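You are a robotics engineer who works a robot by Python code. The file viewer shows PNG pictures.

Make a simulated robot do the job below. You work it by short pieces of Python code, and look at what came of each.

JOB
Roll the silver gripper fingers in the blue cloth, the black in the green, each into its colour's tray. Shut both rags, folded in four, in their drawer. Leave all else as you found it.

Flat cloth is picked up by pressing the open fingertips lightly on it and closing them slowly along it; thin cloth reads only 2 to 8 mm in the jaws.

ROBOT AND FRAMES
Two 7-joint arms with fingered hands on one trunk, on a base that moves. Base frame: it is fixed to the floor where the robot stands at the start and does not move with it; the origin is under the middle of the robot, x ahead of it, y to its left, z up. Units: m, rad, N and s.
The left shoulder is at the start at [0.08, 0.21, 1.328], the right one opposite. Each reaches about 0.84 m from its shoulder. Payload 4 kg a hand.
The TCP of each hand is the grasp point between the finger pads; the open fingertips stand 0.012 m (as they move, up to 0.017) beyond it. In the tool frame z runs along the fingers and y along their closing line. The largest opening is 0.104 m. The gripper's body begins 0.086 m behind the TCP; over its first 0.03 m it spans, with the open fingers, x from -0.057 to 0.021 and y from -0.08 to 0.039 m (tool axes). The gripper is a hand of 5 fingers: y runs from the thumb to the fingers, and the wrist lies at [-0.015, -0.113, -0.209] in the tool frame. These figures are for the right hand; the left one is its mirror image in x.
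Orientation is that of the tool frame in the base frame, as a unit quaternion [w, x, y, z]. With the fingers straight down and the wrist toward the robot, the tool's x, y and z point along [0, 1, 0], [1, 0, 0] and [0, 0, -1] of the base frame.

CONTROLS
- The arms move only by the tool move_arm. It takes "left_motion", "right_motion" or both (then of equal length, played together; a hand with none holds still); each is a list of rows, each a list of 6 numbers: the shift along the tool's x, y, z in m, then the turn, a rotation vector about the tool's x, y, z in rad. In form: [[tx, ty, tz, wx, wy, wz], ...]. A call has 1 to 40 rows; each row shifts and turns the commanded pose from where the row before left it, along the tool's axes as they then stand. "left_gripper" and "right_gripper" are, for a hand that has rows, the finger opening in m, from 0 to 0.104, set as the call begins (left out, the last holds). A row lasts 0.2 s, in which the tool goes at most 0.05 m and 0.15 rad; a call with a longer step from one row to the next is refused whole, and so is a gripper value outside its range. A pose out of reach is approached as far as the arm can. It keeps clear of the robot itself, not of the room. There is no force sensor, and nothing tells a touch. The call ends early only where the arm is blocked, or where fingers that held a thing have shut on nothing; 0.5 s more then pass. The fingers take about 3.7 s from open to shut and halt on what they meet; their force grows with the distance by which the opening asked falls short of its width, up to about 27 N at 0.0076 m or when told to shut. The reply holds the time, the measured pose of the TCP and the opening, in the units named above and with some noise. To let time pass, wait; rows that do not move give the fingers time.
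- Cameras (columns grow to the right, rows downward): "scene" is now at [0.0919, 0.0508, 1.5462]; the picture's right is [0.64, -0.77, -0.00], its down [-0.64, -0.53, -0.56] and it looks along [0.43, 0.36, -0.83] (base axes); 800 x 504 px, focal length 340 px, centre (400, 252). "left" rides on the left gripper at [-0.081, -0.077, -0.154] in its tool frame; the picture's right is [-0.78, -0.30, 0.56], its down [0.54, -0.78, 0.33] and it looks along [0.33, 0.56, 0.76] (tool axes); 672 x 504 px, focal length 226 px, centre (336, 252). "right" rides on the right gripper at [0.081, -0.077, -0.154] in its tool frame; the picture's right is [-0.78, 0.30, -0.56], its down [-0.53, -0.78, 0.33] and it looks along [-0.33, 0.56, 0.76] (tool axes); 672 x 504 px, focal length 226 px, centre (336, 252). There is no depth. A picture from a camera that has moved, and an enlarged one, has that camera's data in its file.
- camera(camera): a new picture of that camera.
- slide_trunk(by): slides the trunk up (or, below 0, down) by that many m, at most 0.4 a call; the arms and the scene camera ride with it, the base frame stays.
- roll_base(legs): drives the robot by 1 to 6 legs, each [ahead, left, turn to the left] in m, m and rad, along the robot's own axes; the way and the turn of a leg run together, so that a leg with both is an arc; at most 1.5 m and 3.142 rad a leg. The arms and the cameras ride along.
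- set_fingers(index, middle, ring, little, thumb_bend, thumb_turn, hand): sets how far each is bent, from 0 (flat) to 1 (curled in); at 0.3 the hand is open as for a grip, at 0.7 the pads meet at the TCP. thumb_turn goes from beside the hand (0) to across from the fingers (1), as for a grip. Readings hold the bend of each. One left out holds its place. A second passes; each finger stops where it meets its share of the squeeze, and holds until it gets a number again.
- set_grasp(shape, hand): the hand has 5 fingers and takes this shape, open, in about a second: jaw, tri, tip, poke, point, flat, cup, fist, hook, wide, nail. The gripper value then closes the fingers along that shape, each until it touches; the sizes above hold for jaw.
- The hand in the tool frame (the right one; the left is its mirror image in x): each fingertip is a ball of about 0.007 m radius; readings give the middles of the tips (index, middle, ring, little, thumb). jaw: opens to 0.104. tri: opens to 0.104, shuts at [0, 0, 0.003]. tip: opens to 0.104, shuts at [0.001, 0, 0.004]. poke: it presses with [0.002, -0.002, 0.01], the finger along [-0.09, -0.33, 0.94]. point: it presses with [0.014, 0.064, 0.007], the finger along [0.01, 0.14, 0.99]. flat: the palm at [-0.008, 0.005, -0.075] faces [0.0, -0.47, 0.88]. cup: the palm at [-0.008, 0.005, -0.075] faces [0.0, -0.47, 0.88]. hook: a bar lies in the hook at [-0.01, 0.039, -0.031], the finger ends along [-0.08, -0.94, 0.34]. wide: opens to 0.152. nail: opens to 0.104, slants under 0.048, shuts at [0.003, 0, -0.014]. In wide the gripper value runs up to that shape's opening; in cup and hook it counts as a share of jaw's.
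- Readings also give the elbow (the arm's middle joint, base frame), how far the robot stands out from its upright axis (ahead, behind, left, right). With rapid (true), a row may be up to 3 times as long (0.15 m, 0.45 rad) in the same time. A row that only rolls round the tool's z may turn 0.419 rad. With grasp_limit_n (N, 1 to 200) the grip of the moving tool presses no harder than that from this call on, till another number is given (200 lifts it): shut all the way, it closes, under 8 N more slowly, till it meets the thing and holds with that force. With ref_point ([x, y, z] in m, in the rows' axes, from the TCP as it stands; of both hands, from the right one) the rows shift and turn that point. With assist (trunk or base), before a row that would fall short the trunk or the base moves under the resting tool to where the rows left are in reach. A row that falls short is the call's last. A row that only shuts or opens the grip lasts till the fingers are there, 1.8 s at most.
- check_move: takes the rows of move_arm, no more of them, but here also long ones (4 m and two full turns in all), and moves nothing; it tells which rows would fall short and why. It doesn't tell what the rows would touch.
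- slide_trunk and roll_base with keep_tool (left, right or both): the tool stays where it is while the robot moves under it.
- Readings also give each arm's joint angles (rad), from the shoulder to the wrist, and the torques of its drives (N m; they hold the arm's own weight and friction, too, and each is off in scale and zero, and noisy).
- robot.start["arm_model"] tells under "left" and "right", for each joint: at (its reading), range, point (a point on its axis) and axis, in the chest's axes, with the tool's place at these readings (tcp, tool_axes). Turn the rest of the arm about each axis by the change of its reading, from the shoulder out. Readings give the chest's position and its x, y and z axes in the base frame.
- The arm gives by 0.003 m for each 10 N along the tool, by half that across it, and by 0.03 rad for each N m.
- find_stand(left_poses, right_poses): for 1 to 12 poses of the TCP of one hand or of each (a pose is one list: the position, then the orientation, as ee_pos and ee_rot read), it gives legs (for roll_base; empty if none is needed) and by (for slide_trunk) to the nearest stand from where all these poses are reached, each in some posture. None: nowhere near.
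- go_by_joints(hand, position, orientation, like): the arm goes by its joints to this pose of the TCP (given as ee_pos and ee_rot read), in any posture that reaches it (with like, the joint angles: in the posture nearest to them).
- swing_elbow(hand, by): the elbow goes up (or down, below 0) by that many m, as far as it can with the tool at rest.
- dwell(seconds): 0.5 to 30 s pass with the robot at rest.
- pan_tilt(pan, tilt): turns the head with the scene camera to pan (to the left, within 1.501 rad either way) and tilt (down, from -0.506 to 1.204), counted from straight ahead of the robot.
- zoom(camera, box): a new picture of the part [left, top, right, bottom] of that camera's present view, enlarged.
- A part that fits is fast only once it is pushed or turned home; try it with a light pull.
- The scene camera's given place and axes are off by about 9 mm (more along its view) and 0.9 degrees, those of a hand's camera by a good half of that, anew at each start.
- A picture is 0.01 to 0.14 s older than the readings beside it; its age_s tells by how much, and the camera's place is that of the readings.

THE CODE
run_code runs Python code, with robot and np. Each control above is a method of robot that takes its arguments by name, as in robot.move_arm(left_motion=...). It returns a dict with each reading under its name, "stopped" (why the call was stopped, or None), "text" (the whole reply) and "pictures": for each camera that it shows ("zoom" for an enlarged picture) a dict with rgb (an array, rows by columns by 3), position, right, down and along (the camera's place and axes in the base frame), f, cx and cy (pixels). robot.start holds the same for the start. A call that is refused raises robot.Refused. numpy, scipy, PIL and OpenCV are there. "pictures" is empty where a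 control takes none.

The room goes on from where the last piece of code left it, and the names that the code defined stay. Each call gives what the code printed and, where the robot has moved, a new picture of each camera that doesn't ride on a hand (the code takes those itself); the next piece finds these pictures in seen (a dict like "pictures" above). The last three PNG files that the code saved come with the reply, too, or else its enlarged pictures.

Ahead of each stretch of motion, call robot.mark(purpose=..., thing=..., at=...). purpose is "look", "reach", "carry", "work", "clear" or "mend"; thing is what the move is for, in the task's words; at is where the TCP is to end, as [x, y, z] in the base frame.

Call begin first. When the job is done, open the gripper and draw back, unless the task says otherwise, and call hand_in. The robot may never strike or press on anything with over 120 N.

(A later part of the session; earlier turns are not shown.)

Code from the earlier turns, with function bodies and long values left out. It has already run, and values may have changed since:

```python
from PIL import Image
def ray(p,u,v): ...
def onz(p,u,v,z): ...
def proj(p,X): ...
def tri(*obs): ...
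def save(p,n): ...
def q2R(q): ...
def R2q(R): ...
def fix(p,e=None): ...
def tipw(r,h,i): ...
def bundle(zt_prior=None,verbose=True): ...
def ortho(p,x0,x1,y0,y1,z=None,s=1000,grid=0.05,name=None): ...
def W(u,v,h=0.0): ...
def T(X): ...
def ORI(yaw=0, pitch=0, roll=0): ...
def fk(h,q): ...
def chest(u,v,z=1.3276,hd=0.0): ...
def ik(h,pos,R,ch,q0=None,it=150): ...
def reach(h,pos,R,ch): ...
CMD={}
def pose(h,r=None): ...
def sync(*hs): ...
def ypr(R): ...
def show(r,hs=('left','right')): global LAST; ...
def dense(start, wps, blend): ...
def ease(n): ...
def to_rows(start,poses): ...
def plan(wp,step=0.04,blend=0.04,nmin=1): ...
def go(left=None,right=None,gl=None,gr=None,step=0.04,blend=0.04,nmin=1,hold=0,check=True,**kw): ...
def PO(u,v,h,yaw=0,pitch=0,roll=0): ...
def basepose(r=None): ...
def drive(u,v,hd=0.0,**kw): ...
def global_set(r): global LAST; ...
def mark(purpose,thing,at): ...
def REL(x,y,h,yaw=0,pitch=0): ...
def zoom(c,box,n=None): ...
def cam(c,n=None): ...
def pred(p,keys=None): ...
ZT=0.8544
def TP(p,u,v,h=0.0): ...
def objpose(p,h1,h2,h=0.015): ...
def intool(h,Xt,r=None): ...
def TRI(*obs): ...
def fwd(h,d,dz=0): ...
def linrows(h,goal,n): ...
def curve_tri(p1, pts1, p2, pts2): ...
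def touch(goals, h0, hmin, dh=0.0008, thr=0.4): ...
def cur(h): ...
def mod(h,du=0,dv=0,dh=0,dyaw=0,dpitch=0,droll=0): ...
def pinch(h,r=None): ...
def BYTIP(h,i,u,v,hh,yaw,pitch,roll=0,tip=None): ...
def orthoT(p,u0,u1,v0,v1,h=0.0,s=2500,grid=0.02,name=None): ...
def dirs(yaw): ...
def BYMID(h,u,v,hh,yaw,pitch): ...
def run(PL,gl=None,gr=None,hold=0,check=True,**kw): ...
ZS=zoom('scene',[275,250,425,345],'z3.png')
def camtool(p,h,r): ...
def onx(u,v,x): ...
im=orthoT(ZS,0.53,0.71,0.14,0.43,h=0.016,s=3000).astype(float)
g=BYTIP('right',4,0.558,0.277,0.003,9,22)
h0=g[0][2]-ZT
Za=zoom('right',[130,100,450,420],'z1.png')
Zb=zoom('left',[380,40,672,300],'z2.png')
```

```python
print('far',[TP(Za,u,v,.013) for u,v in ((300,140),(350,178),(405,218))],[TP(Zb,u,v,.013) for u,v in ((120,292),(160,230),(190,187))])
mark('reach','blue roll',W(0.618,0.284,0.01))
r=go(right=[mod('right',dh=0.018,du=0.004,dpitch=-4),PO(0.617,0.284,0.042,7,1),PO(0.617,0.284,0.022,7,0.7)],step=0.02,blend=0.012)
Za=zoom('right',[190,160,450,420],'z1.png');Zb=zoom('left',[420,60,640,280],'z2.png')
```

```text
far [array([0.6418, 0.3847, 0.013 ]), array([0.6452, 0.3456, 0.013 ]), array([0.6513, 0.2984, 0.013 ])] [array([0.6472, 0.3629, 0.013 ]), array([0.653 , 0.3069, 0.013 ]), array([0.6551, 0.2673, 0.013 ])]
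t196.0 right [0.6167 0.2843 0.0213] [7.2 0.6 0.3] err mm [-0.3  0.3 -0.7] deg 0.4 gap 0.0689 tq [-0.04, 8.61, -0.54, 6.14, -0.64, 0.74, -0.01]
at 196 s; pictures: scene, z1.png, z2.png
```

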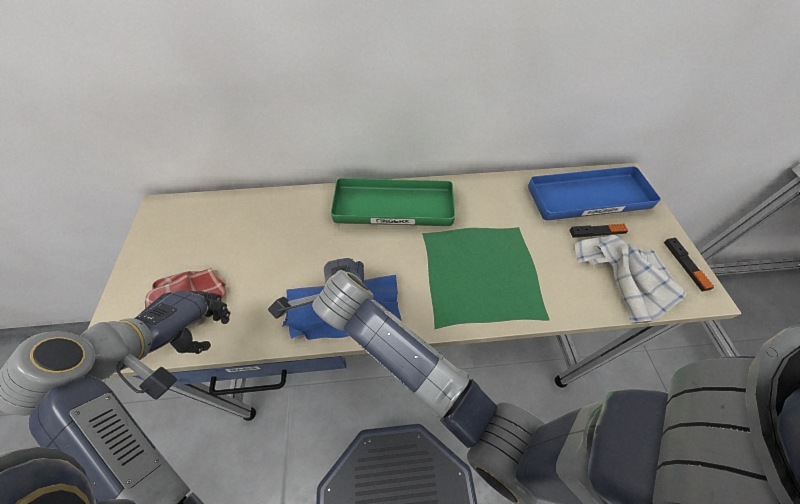

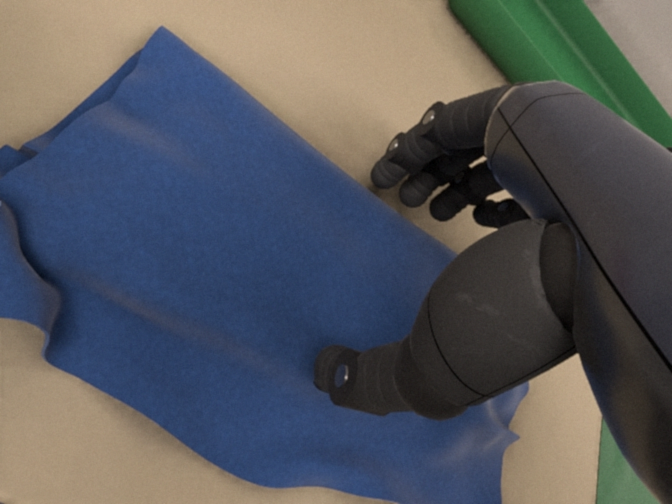

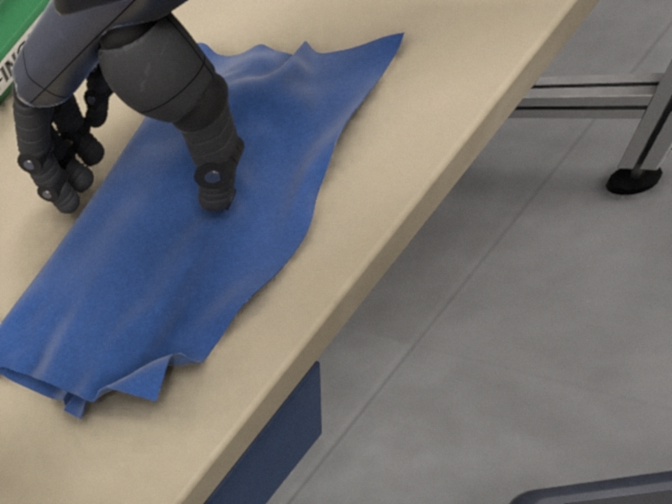

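```python
r=go(right=[PO(0.622,0.2845,0.020,6.5,0.7),PO(0.622,0.2845,0.0108,6.5,0.7)],step=0.006,blend=0.003)
r=go(right=[CMD['right']],gr=0.0,grasp_limit_n=20)
print(r['right_fingertips'])
Za=zoom('right',[190,160,450,420],'z1.png');Zb=zoom('left',[420,60,640,280],'z2.png')
```

```text
t197.0 right [0.6221 0.2848 0.01  ] [6.7 0.5 0.3] err mm [ 0.1  0.3 -0.8] deg 0.4 gap 0.0689 tq [-0.13, 9.23, -0.45, 6.33, -0.57, 0.69, -0.03]
t200.2 right [0.6222 0.2848 0.0109] [6.7 0.4 0.3] err mm [0.2 0.3 0.1] deg 0.5 gap 0.0437 tq [-0.6, 8.68, -0.54, 5.36, -0.27, 0.42, -0.08]
[[0.0063, 0.0158, 0.0036], [-0.011, 0.0151, 0.004], [-0.0269, 0.0131, 0.0012], [-0.0422, 0.0409, -0.0114], [0.0016, -0.0468, 0.0032]]
at 201 s; pictures: scene, z1.png, z2.png
```

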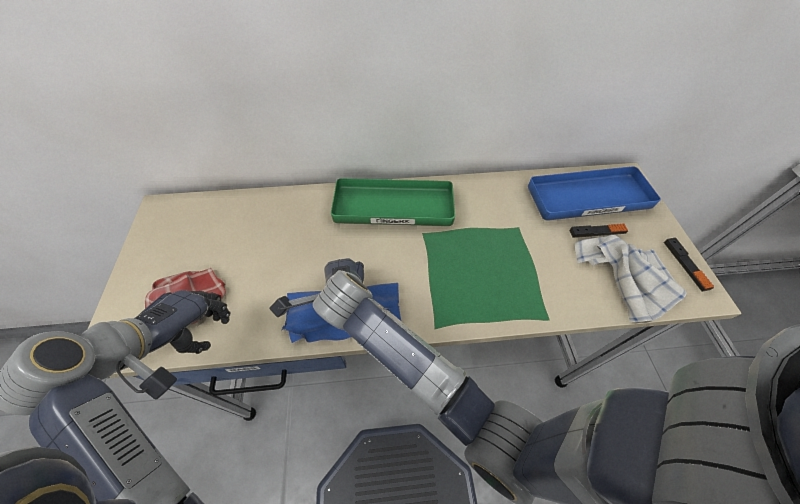

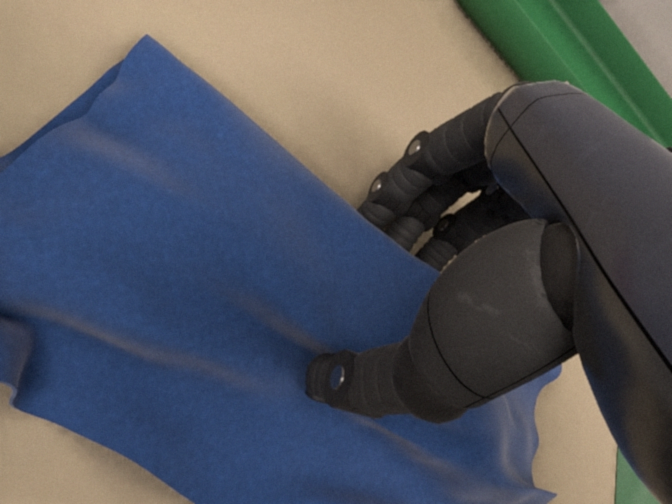

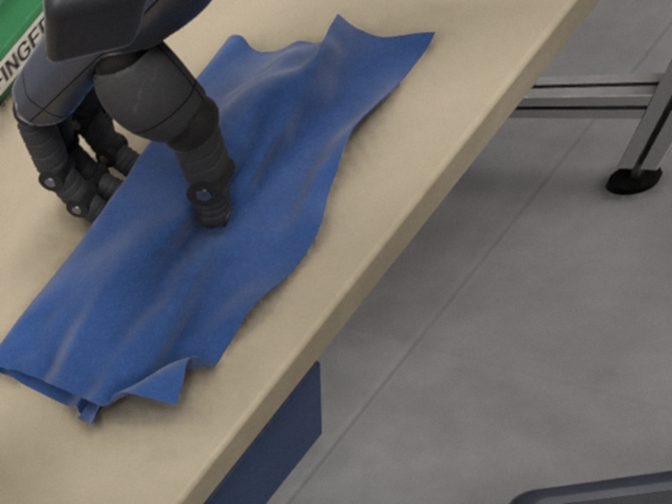

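```python
mark('carry','blue roll',W(0.873,-0.381,0.015))
r=go(right=[PO(0.622,0.2845,0.04,6.5,0.7)],step=0.01)
print(r['right_fingertips'])
r=go(right=[PO(0.64,0.265,0.115,4,3)],step=0.025)
print(r['right_fingertips'])
Za=cam('right','z1.png');Zb=zoom('left',[360,0,672,240],'z2.png')
```

```text
t202.4 right [0.6218 0.2848 0.0393] [6.7 0.6 0.3] err mm [-0.2  0.3 -0.7] deg 0.4 gap 0.0437 tq [-0.07, 10.7, -0.5, 6.78, -0.62, 0.83, -0.08]
[[0.0063, 0.0158, 0.0036], [-0.011, 0.0151, 0.004], [-0.0269, 0.0131, 0.0012], [-0.0425, 0.0325, -0.0123], [0.0016, -0.0468, 0.0032]]
t203.8 right [0.6402 0.2653 0.1142] [4.1 2.6 0.3] err mm [ 0.2  0.3 -0.8] deg 0.6 gap 0.0437 tq [-0.81, 10.94, -0.79, 6.34, -0.72, 1.05, 0.01]
[[0.0063, 0.0158, 0.0036], [-0.011, 0.0151, 0.004], [-0.0269, 0.0131, 0.0012], [-0.0419, 0.0302, -0.0121], [0.0016, -0.0468, 0.0032]]
at 204 s; pictures: scene, z1.png, z2.png
```

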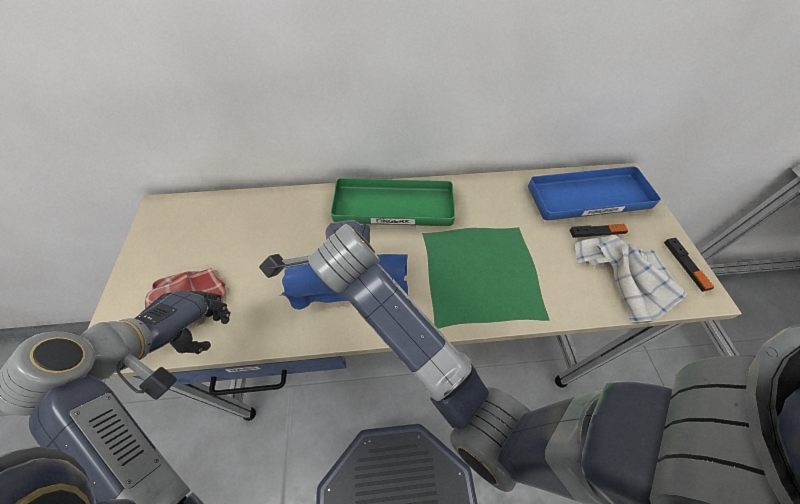

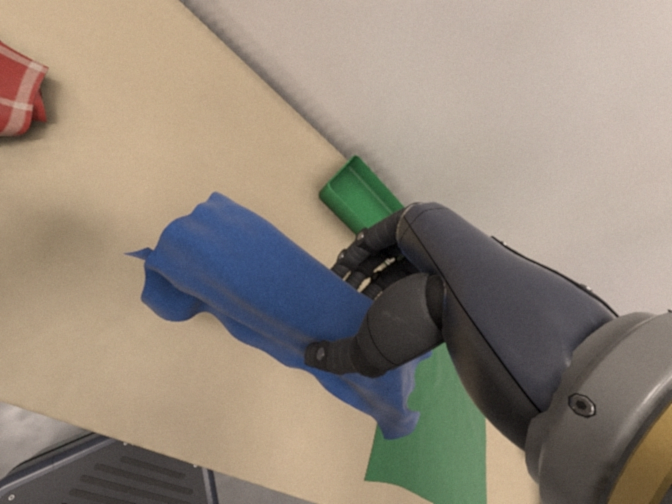

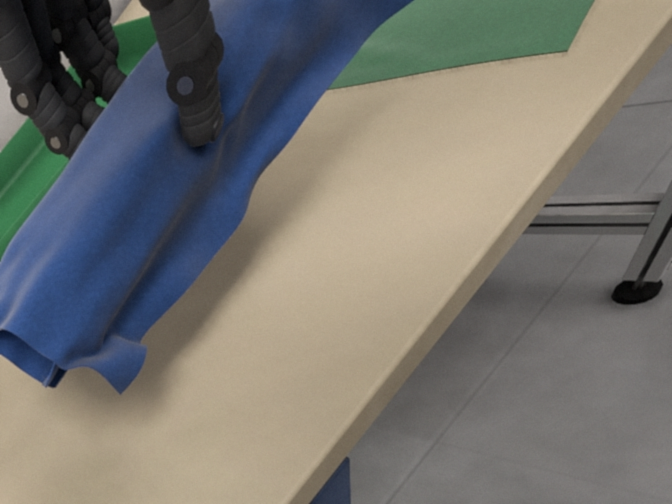

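```python
tcp=T(pose('right')[0])
for o in curve_tri(Zb,[(170,315),(215,255),(250,205),(290,140),(325,95)],Za,[(165,320),(200,312),(225,330),(255,347),(290,366),(320,382),(350,405),(378,420),(386,438)]): print(o[0]-tcp,o[1])
r=drive(0.195,-0.04)
r=robot.pan_tilt(pan=-0.2,tilt=1.0); show(r)
```

```text
[-0.0518  0.0531 -0.0599] 0.0
[-0.0529  0.015  -0.0584] 0.1
[-0.0535 -0.0146 -0.0558] 0.2
[-0.0561 -0.0453 -0.0472] 0.2
[-0.0599 -0.0672 -0.0435] 0.4
t206.9 left [0.5451 0.2522 0.0999] [-25.2   5.1  -0.2] err mm [0. 0. 0.] deg 0.0 gap 0.0343 tq [-0.06, 3.2, 0.27, 4.92, 0.78, 0.44, 0.01]
t206.9 right [0.6551 0.017  0.114 ] [4.  2.6 0.3] err mm [0. 0. 0.] deg 0.0 gap 0.0437 tq [-0.58, 11.14, -0.77, 6.39, -0.63, 0.99, -0.02]
base [ 0.19   -0.0408 -0.003 ] chest [ 0.1951 -0.0417  0.4728]
t208.1 left [0.5452 0.2527 0.0998] [-25.2   5.2  -0.2] err mm [ 0.1  0.5 -0.1] deg 0.1 gap 0.0343 tq [-0.17, 2.66, 0.17, 5.09, 0.8, 0.49, 0.03]
t208.1 right [0.6551 0.0176 0.114 ] [4.  2.6 0.3] err mm [-0.   0.6  0. ] deg 0.0 gap 0.0437 tq [-0.4, 10.63, -0.65, 6.65, -0.63, 0.96, -0.04]
at 208 s; pictures: scene
```

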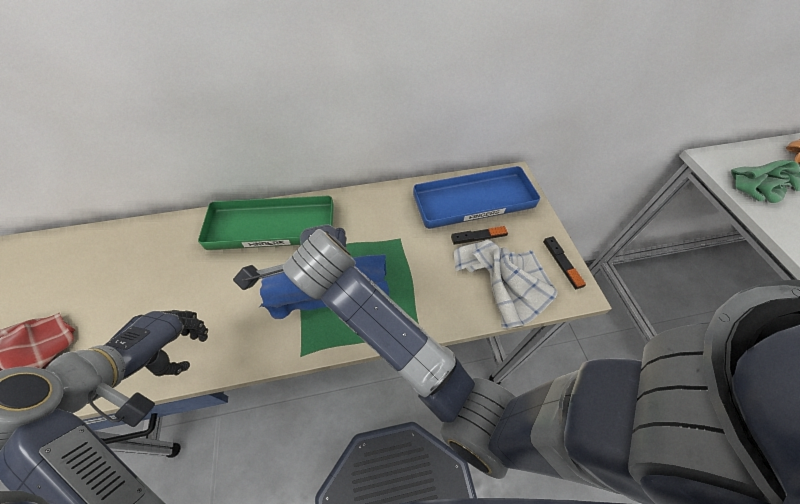

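```python
r=go(right=[PO(0.74,-0.15,0.135,3.5,3),PO(0.89,-0.36,0.125,3,4),PO(0.924,-0.377,0.10,3,4),PO(0.924,-0.377,0.072,3,4)],step=0.035,blend=0.05)
print(r['right_fingertips'],r['right_bend'])
Za=cam('right','z1.png');ZS=zoom('scene',[400,130,560,240],'z2.png')
```

```text
t212.6 right [ 0.924  -0.3766  0.0724] [2.9 4.2 0.2] err mm [0.  0.4 0.4] deg 0.3 gap 0.0437 tq [-0.46, 17.89, -0.75, 6.9, 0.44, 0.92, -0.01]
[[0.0063, 0.0158, 0.0036], [-0.011, 0.0151, 0.004], [-0.0269, 0.0131, 0.0012], [-0.0421, 0.009, -0.0115], [0.0016, -0.0468, 0.0032]] [0.62, 0.63, 0.65, 0.7, 0.46, 0.98]
at 213 s; pictures: scene, z1.png, z2.png
```

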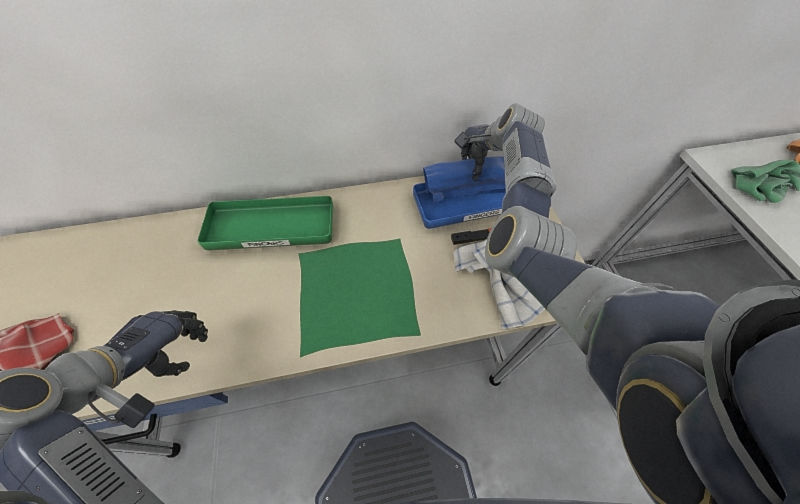

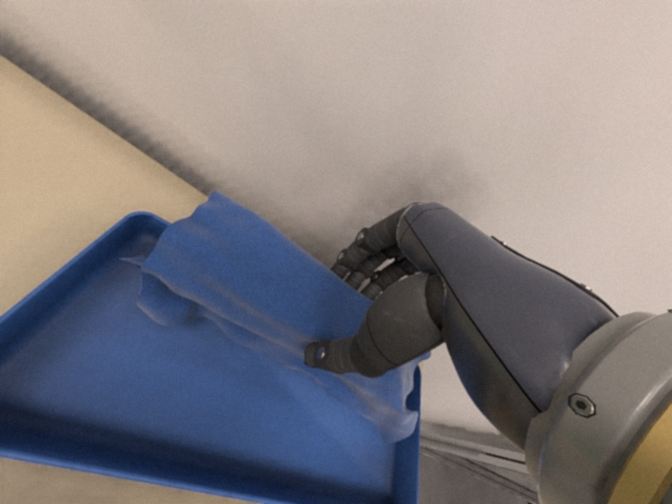

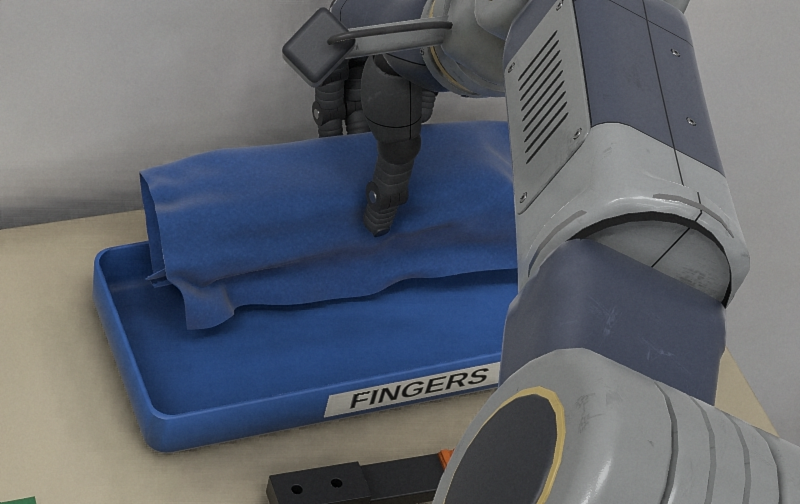

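```python
r=go(right=[PO(0.923,-0.377,0.058,3,4),PO(0.914,-0.377,0.051,3,4),PO(0.891,-0.377,0.042,3,3)],step=0.008,blend=0.005)
Za=zoom('right',[60,130,450,460],'z1.png');ZS=zoom('scene',[400,140,540,236],'z2.png')
```

```text
t214.7 right [ 0.891  -0.3765  0.0435] [ 2.9  2.8 -0. ] err mm [-0.   0.5  1.5] deg 0.2 gap 0.0437 tq [0.08, 17.4, -1.12, 6.6, 0.44, 0.79, 0.0]
at 215 s; pictures: scene, z1.png, z2.png
```

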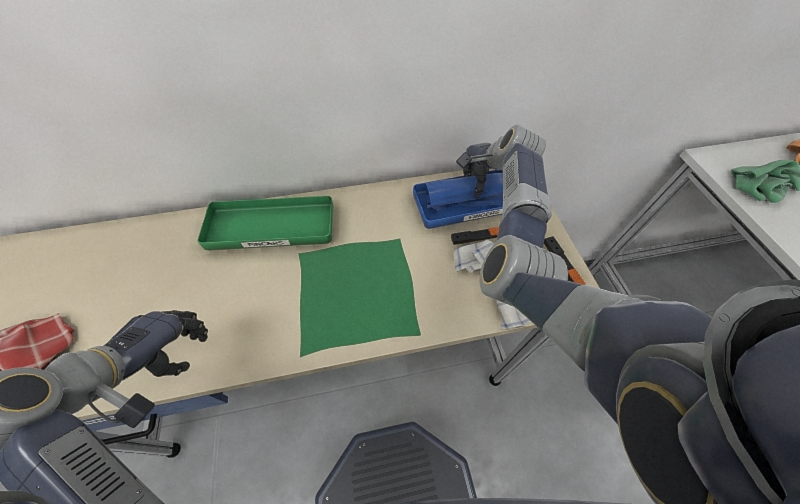

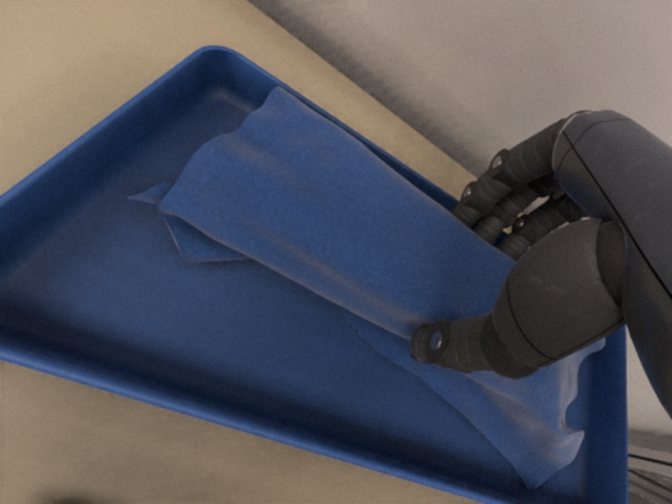

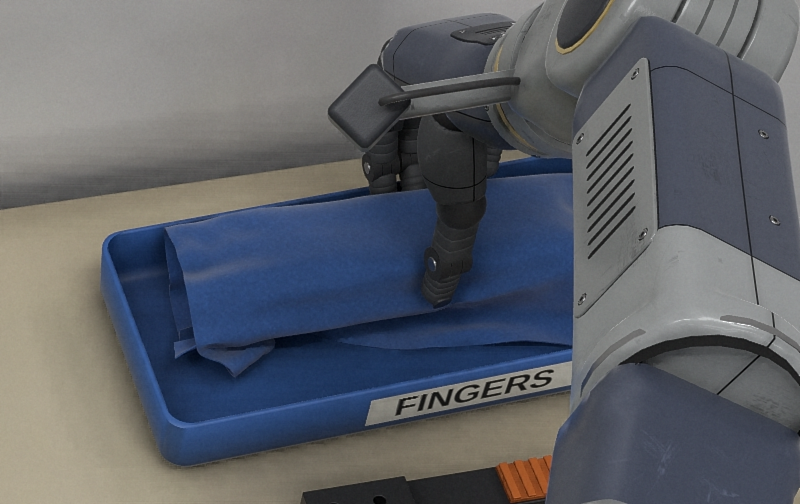

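```python
mark('mend','blue roll',W(0.865,-0.377,0.015))
r=go(right=[PO(0.90,-0.377,0.075,3,14),PO(0.93,-0.377,0.10,3,34)],step=0.02,blend=0.02)
print(r['right_fingertips'])
Za=zoom('right',[60,130,450,500],'z1.png');ZS=zoom('scene',[400,140,540,236],'z2.png')
```

```text
t217.6 right [ 0.9295 -0.3767  0.1016] [ 3.  34.3  0.1] err mm [-0.5  0.3  1.6] deg 0.3 gap 0.0437 tq [-0.56, 15.43, -1.27, 7.2, 0.98, 0.6, -0.04]
[[0.0063, 0.0158, 0.0036], [-0.011, 0.0151, 0.004], [-0.0269, 0.0131, 0.0012], [-0.0421, 0.009, -0.0115], [0.0016, -0.0468, 0.0032]]
at 218 s; pictures: scene, z1.png, z2.png
```

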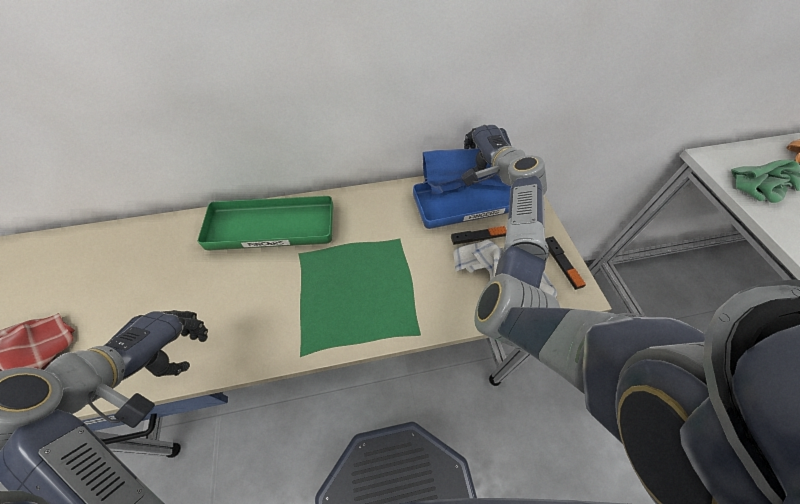

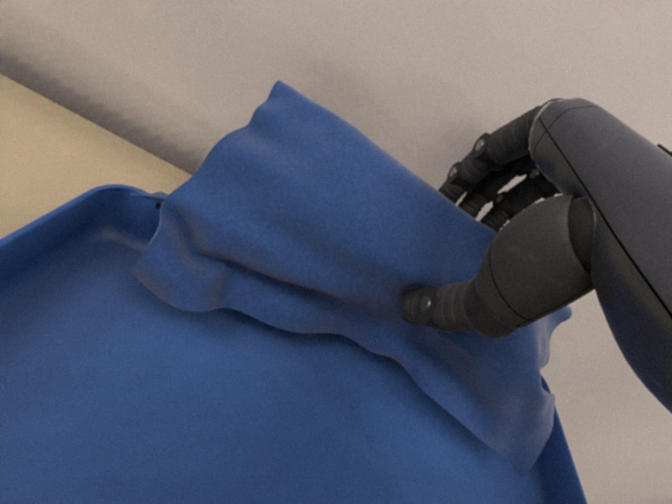

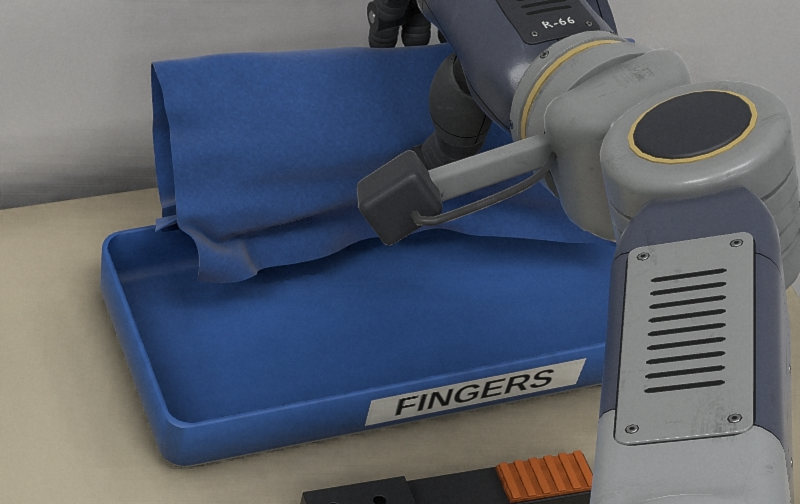

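```python
tcp=T(pose('right')[0])
E=[(135,275),(160,298),(185,310),(230,308),(260,321),(290,332),(345,335),(370,352),(400,365),(440,410),(490,450),(528,472)]
for o in curve_tri(ZS,[(215,282),(270,267),(320,258),(370,239),(440,229),(480,234),(520,238),(570,242),(610,244)],Za,E): print(o[0],o[0]-tcp,o[1])
print('near-bottom corner',T(pose('right')[0]+pose('right')[1]@[0,-0.04,0.012])-tcp)
```

```text
[ 0.8712 -0.2727  0.0379] [-0.0583  0.104  -0.0637] 0.1
[ 0.869  -0.2992  0.0452] [-0.0605  0.0775 -0.0564] 0.0
[ 0.8751 -0.3272  0.0394] [-0.0543  0.0495 -0.0622] 0.0
[ 0.8926 -0.3605  0.0285] [-0.0369  0.0162 -0.0731] 0.3
[ 0.8732 -0.3868  0.0496] [-0.0563 -0.01   -0.052 ] 0.1
[ 0.8549 -0.3982  0.0621] [-0.0746 -0.0215 -0.0395] 0.2
[ 0.8532 -0.4192  0.0569] [-0.0763 -0.0425 -0.0447] 0.2
[ 0.8534 -0.4474  0.0483] [-0.0761 -0.0706 -0.0533] 0.1
[ 0.8575 -0.473   0.0376] [-0.0719 -0.0963 -0.064 ] 0.1
near-bottom corner [-0.0263 -0.0013 -0.0324]
at 218 s; pictures: none, as the robot has not moved
```

```python
Lx=cam('left'); uv=proj(fix(Lx),W(0.89,-0.36,0.06)); print(uv)
def zoomat(c,Xt,half,n=None):
    p=cam(c); uv=proj(fix(p),W(*Xt)); H,Wd=p['rgb'].shape[:2]; hx=half; hy=half*H/Wd
    x0=np.clip(uv[0]-hx,0,Wd-2*hx); y0=np.clip(uv[1]-hy,0,H-2*hy)
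    return zoom(c,[x0,y0,x0+2*hx,y0+2*hy],n)
Zb=zoomat('left',(0.89,-0.36,0.06),62,'z1.png')
```

```text
[441.7475 -50.1416]
at 223 s; pictures: z1.png
```

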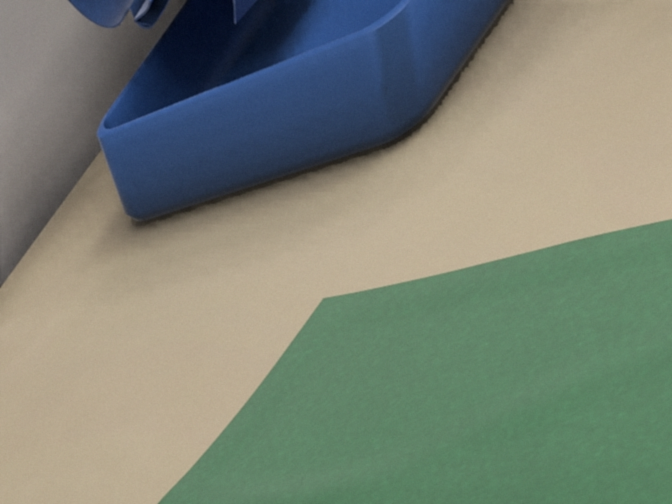

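```python
r=go(right=[PO(0.945,-0.377,0.105,3,50),PO(0.946,-0.377,0.084,3,50)],step=0.015,blend=0.008)
Za=zoom('right',[60,130,450,500],'z1.png')
r=go(right=[PO(0.935,-0.377,0.078,3,50),PO(0.895,-0.377,0.072,3,46)],step=0.008,blend=0.005)
print(r['right_fingertips'])
Za=zoom('right',[60,130,450,500],'z2.png');ZS=zoom('scene',[400,140,540,236],'z3.png')
```

```text
t228.8 right [ 0.9459 -0.3766  0.0857] [ 3.1 50.  -0.1] err mm [-0.1  0.4  1.7] deg 0.1 gap 0.0437 tq [-0.07, 16.52, -0.83, 6.26, 0.92, -1.23, -0.02]
t231.4 right [ 0.8941 -0.3765  0.0734] [ 3.  46.2 -0.1] err mm [-0.9  0.5  1.4] deg 0.2 gap 0.0437 tq [-0.84, 13.61, -1.31, 7.36, 1.07, -0.73, -0.02]
[[0.0063, 0.0158, 0.0036], [-0.011, 0.0151, 0.004], [-0.0269, 0.0131, 0.0012], [-0.0421, 0.009, -0.0115], [0.0016, -0.0468, 0.0032]]
at 232 s; pictures: scene, z1.png, z2.png, z3.png
```

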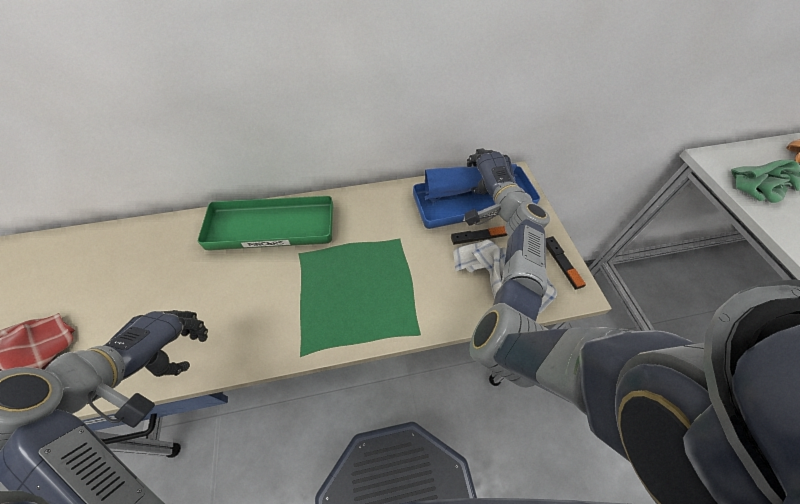

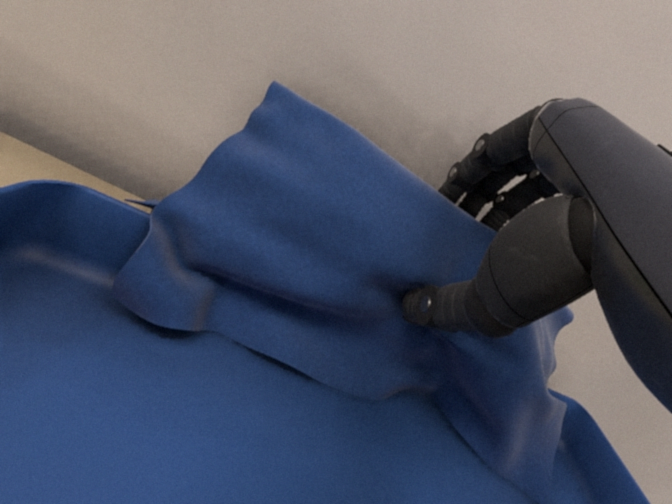

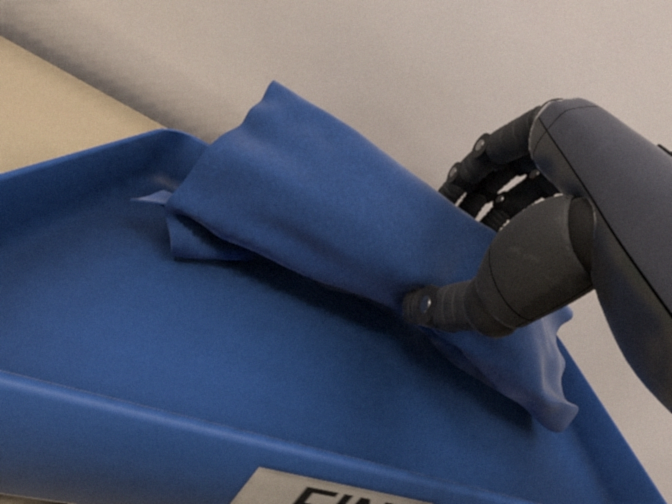

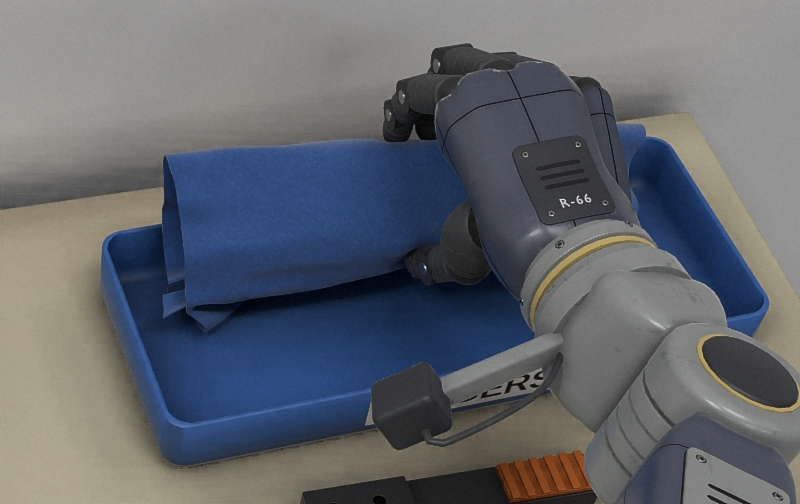

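```python
mark('carry','blue roll',W(0.864,-0.377,0.015))
r=go(right=[PO(0.876,-0.377,0.055,3,30),PO(0.867,-0.377,0.033,3,12),PO(0.864,-0.377,0.020,3,2),PO(0.864,-0.377,0.0138,3,0.7)],step=0.014,blend=0.01)
Za=zoom('right',[60,130,450,500],'z1.png')
mark('clear','blue roll',W(0.864,-0.377,0.08))
r=robot.set_fingers(index=0.54,middle=0.54,ring=0.54,little=0.54,thumb_bend=0.42,hand='right'); show(r,('right',)); print(r['right_fingertips'],r['right_bend'])
Za=zoom('right',[60,130,450,500],'z2.png')
```

```text
t236.2 right [ 0.8643 -0.3768  0.0177] [2.9 0.7 0.1] err mm [0.3 0.2 3.9] deg 0.1 gap 0.0427 tq [-0.63, 12.66, -0.83, 5.24, 0.11, 0.3, -0.07]
t237.5 right [ 0.8631 -0.3763  0.0154] [2.9 0.8 0.1] err mm [-0.9  0.7  1.6] deg 0.2 gap 0.0581 tq [-0.46, 15.16, -0.95, 6.18, 0.44, 0.76, -0.05]
[[0.006, 0.0286, 0.0043], [-0.0109, 0.0283, 0.0042], [-0.0277, 0.0291, 0.0007], [-0.0439, 0.0293, -0.0123], [-0.0016, -0.0452, 0.0022]] [0.54, 0.54, 0.54, 0.54, 0.45, 1.0]
at 238 s; pictures: scene, z1.png, z2.png
```

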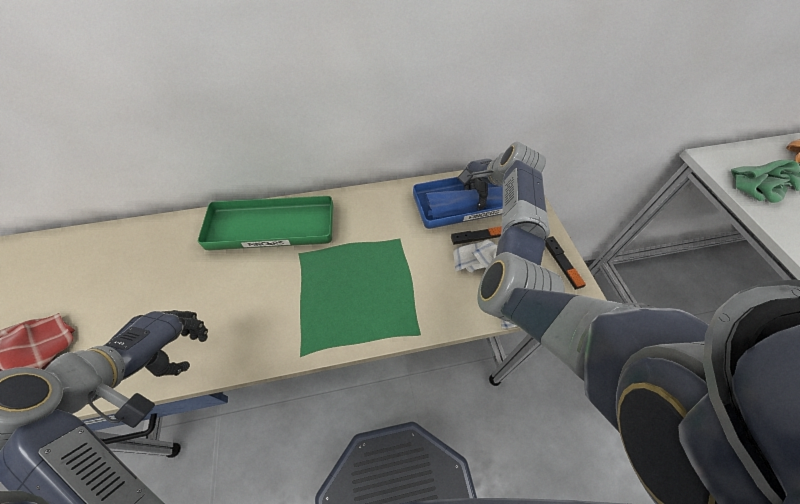

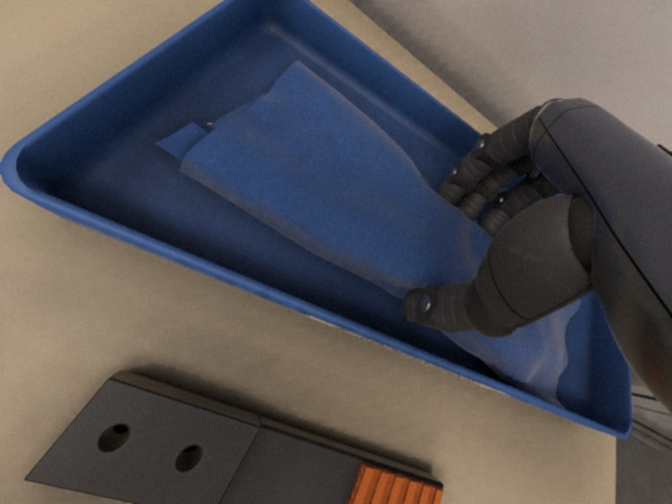

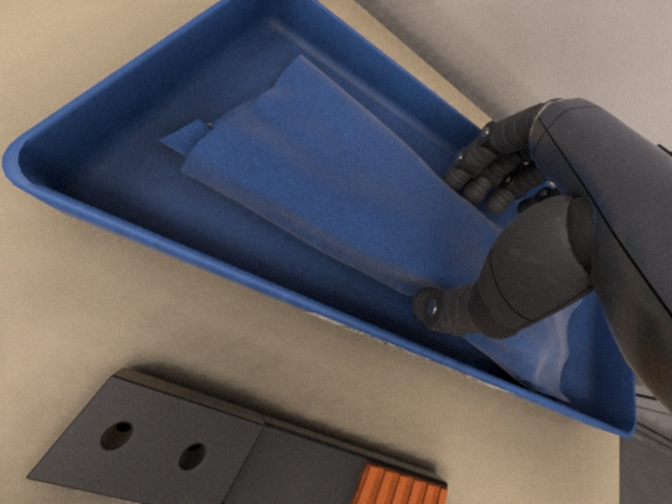

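```python
r=go(right=[PO(0.861,-0.377,0.022,3,0.7),PO(0.860,-0.377,0.07,3,0.7)],step=0.015,blend=0.005)
sync('right')
Zr=zoom('right',[60,100,450,480],'z1.png')
mark('reach','black gripper finger',W(0.743,-0.35,0.011))
r=go(right=[PO(0.80,-0.362,0.08,2,0.5),PO(0.745,-0.35,0.065,1,0)],gr=0.036,step=0.03,blend=0.03)
Za=zoom('right',[200,170,460,400],'z2.png');ZS=zoom('scene',[400,155,560,255],'z3.png')
```

```text
t239.2 right [ 0.8596 -0.3762  0.0716] [ 3.   0.8 -0.1] err mm [-0.4  0.8  1.6] deg 0.1 gap 0.0567 tq [-0.26, 15.22, -1.11, 5.78, 0.44, 0.77, -0.06]
t241.2 right [ 0.7448 -0.35    0.0648] [ 1.  -0.2  0. ] err mm [-0.2 -0.  -0.2] deg 0.2 gap 0.0353 tq [-0.26, 10.4, -0.97, 5.94, 0.37, 0.73, -0.07]
at 241 s; pictures: scene, z1.png, z2.png, z3.png
```

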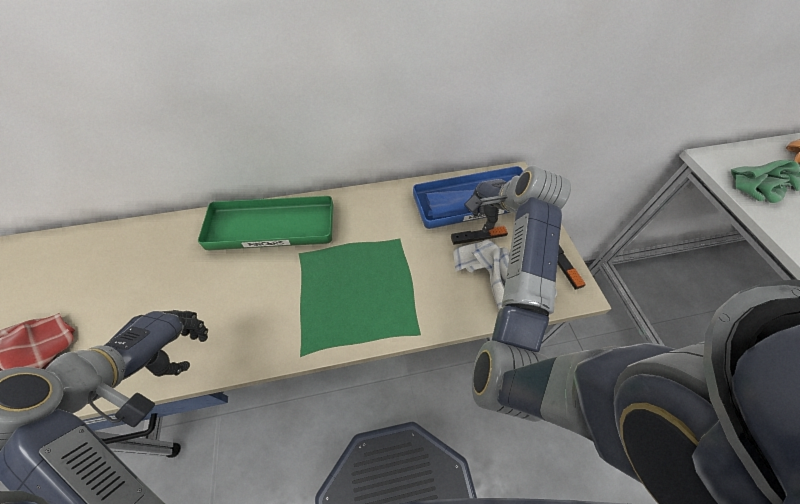

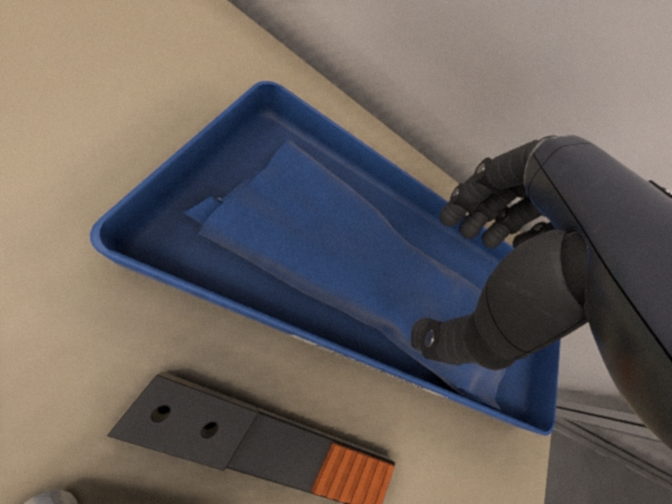

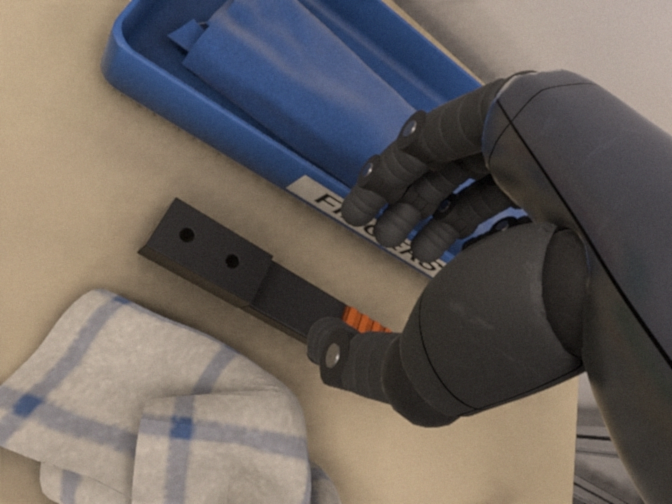

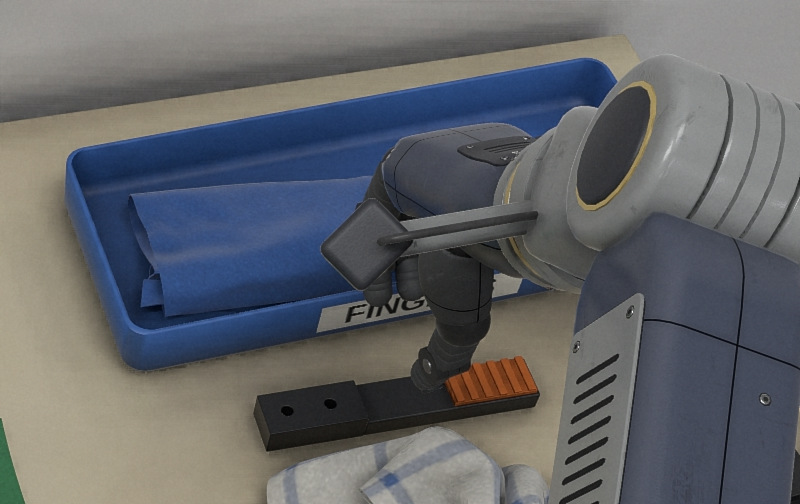

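```python
print(TRI((Za,186,235),(ZS,287,410),(Zr,161,413)),TRI((Za,232,261),(ZS,330,404),(Zr,209,430)))
print('ends',TP(ZS,268,451),TP(ZS,536,405),TP(Zr,394,463,0.011))
print('rag',TRI((Za,181,427),(ZS,388,481)),[TP(Za,u,v,0.02) for u,v in ((200,332),(260,365),(295,395))],[TP(ZS,u,v,0.02) for u,v in ((380,441),(437,427),(480,450))])
```

```text
(array([ 0.7434, -0.2983,  0.0148]), [[0.8, -1.0], [0.2, 0.7], [-0.5, 0.2]]) (array([ 0.7432, -0.3201,  0.0148]), [[-0.2, -0.4], [0.3, 0.0], [-0.0, 0.0]])
ends [ 0.7318 -0.2871  0.    ] [ 0.7322 -0.4269  0.    ] [ 0.7543 -0.424   0.011 ]
rag (array([ 0.6784, -0.3225,  0.0417]), [[-0.7, -0.5], [0.6, -0.2]]) [array([ 0.7107, -0.3203,  0.02  ]), array([ 0.7098, -0.3482,  0.02  ]), array([ 0.7056, -0.3675,  0.02  ])] [array([ 0.714 , -0.3348,  0.02  ]), array([ 0.7165, -0.3644,  0.02  ]), array([ 0.6996, -0.38  ,  0.02  ])]
at 241 s; pictures: none, as the robot has not moved
```

```python
r=go(right=[PO(0.7445,-0.350,0.04,0,0),PO(0.7445,-0.350,0.0103,0,0)],step=0.015,blend=0.01)
r=go(right=[CMD['right']],gr=0.0,grasp_limit_n=14)
print(r['right_fingertips'])
Za=zoom('right',[230,190,430,340],'z1.png')
assert 0.014<r['right_finger_gap']<0.026
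mark('carry','black gripper finger',W(0.617,-0.026,0.013))
r=go(right=[PO(0.748,-0.350,0.07,0,0),PO(0.70,-0.22,0.095,0,0),PO(0.617,-0.026,0.06,1,0),PO(0.617,-0.026,0.021,1,0)],step=0.04,blend=0.05)
Zb=zoom('right',[230,190,430,340],'z2.png'); Zc=zoomat('left',(0.63,-0.03,0.01),110,'z3.png')
```

```text
t242.9 right [ 0.7442 -0.3501  0.0099] [-0.1 -0.2  0. ] err mm [-0.3 -0.1 -0.4] deg 0.2 gap 0.0353 tq [-0.62, 9.8, -0.94, 5.82, 0.39, 0.87, -0.05]
t244.5 right [ 0.7446 -0.3499  0.0095] [-0.  -0.2  0. ] err mm [ 0.1  0.1 -0.8] deg 0.2 gap 0.0199 tq [-0.17, 9.78, -0.79, 6.34, 0.35, 0.78, -0.06]
[[0.005, 0.0179, 0.004], [-0.0121, 0.0167, 0.0035], [-0.0274, 0.0156, -0.0007], [-0.043, 0.0134, -0.0122], [0.001, -0.0168, 0.0033]]
t248.3 right [ 0.6176 -0.0262  0.0211] [1.2 0.  0.2] err mm [ 0.6 -0.2  0.1] deg 0.3 gap 0.0192 tq [-0.35, 7.21, -0.08, 6.92, -0.64, 0.7, -0.08]
at 248 s; pictures: scene, z1.png, z2.png, z3.png
```

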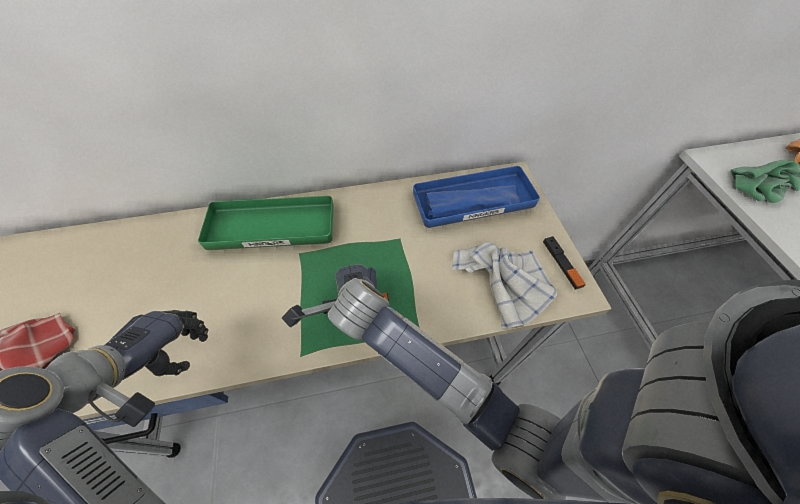

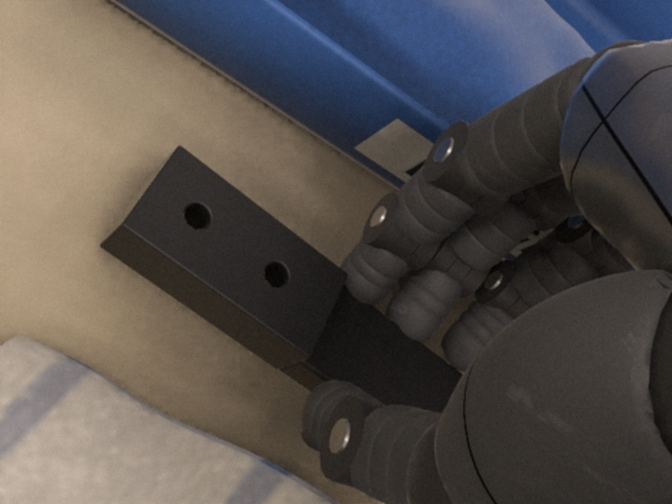

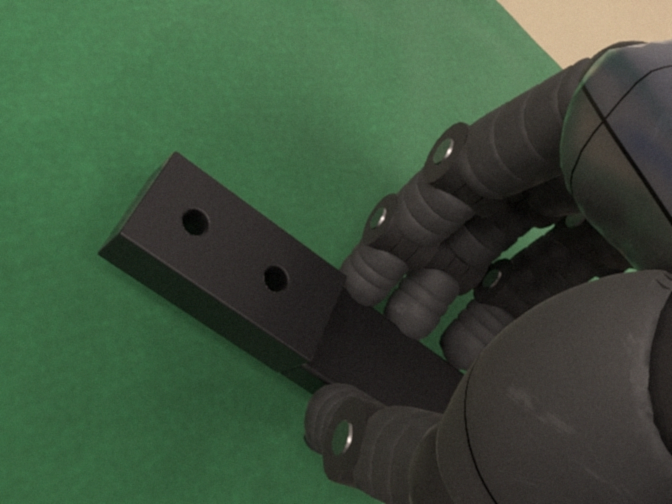

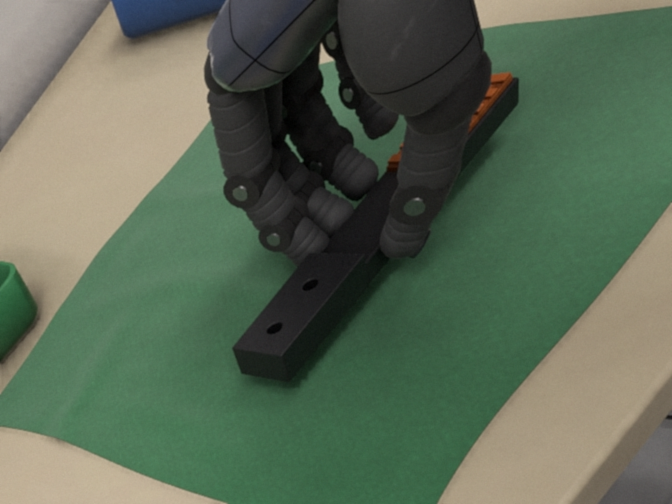

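```python
a=TRI((Zb,195,222),(Zc,274,328))[0]; b=TRI((Zb,276,278),(Zc,311,285))[0]; c=TRI((Zb,121,233),(Zc,283,354))[0]; e_=TP(Zc,518,78,0.011+a[2]-0.015)
yw=np.degrees(np.arctan2(-(c-e_)[0],(c-e_)[1])); print(a,b,c,e_,yw)
ZB2=zoomat('scene',(0.63,-0.52,0.01),45,'z1.png')
```

```text
[0.6187 0.025  0.0261] [0.6177 0.0027 0.0256] [0.6069 0.0369 0.0265] [ 0.6001 -0.1008  0.0221] -2.8538852500823166
at 248 s; pictures: z1.png
```

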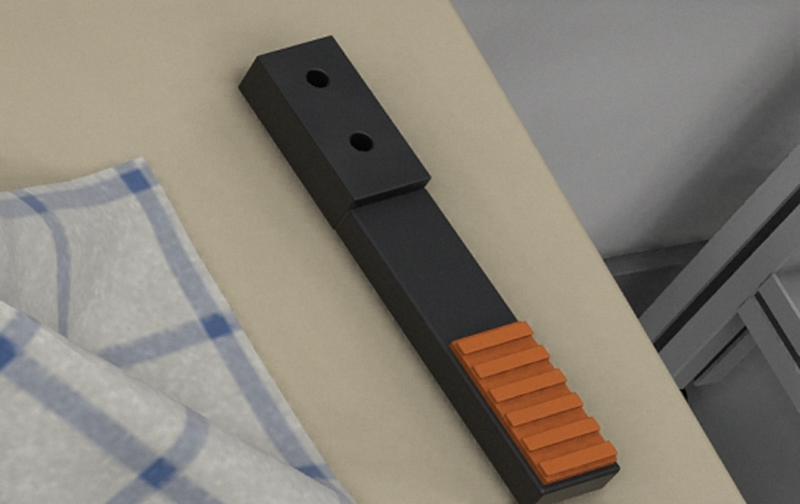

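```python
b0=(TP(ZB2,258,57,.015)+TP(ZB2,332,36,.015))/2; b1=(TP(ZB2,541,489,.011)+TP(ZB2,619,466,.011))/2
d=(b0-b1)[:2]; print(b0,b1,np.linalg.norm(d)); d/=np.linalg.norm(d); yB=np.degrees(np.arctan2(d[1],d[0]))-90; gB=b0[:2]-0.063*d; print(yB,gB)
r=go(right=[PO(0.620,-0.026,0.0112,2.6,0)],step=0.005)
mark('clear','black gripper finger',W(0.62,-0.026,0.06))
r=go(right=[CMD['right']],gr=0.038)
mark('reach','second black gripper finger',W(*gB,0.011))
r=go(right=[PO(0.62,-0.026,0.06,0),PO(0.63,-0.28,0.115,-45),PO(*gB,0.09,yB),PO(*gB,0.025,yB)],step=0.045,blend=0.06)
Za=zoom('right',[230,190,430,340],'z1.png'); ZG=zoom('scene',[285,230,435,365],'z2.png')
```

```text
[ 0.6977 -0.5175  0.015 ] [ 0.5602 -0.5321  0.011 ] 0.13826444415803926
-83.93169831004485 [ 0.635  -0.5242]
t249.3 right [ 0.62   -0.0267  0.0111] [ 2.5 -0.2  0.1] err mm [-0.  -0.7 -0.1] deg 0.3 gap 0.0192 tq [-0.51, 7.33, -0.24, 6.6, -0.7, 0.8, -0.02]
t250.5 right [ 0.62   -0.0265  0.0117] [ 2.5 -0.1  0.1] err mm [-0.  -0.5  0.5] deg 0.1 gap 0.036 tq [-0.43, 7.31, -0.19, 6.22, -0.57, 0.61, -0.05]
t254.5 right [ 0.6355 -0.5249  0.0241] [-84.   -0.1   0.1] err mm [ 0.5 -0.8 -0.9] deg 0.2 gap 0.0374 tq [-0.6, 8.8, -1.49, 6.28, -0.64, 0.43, -0.11]
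at 255 s; pictures: scene, z1.png, z2.png
```

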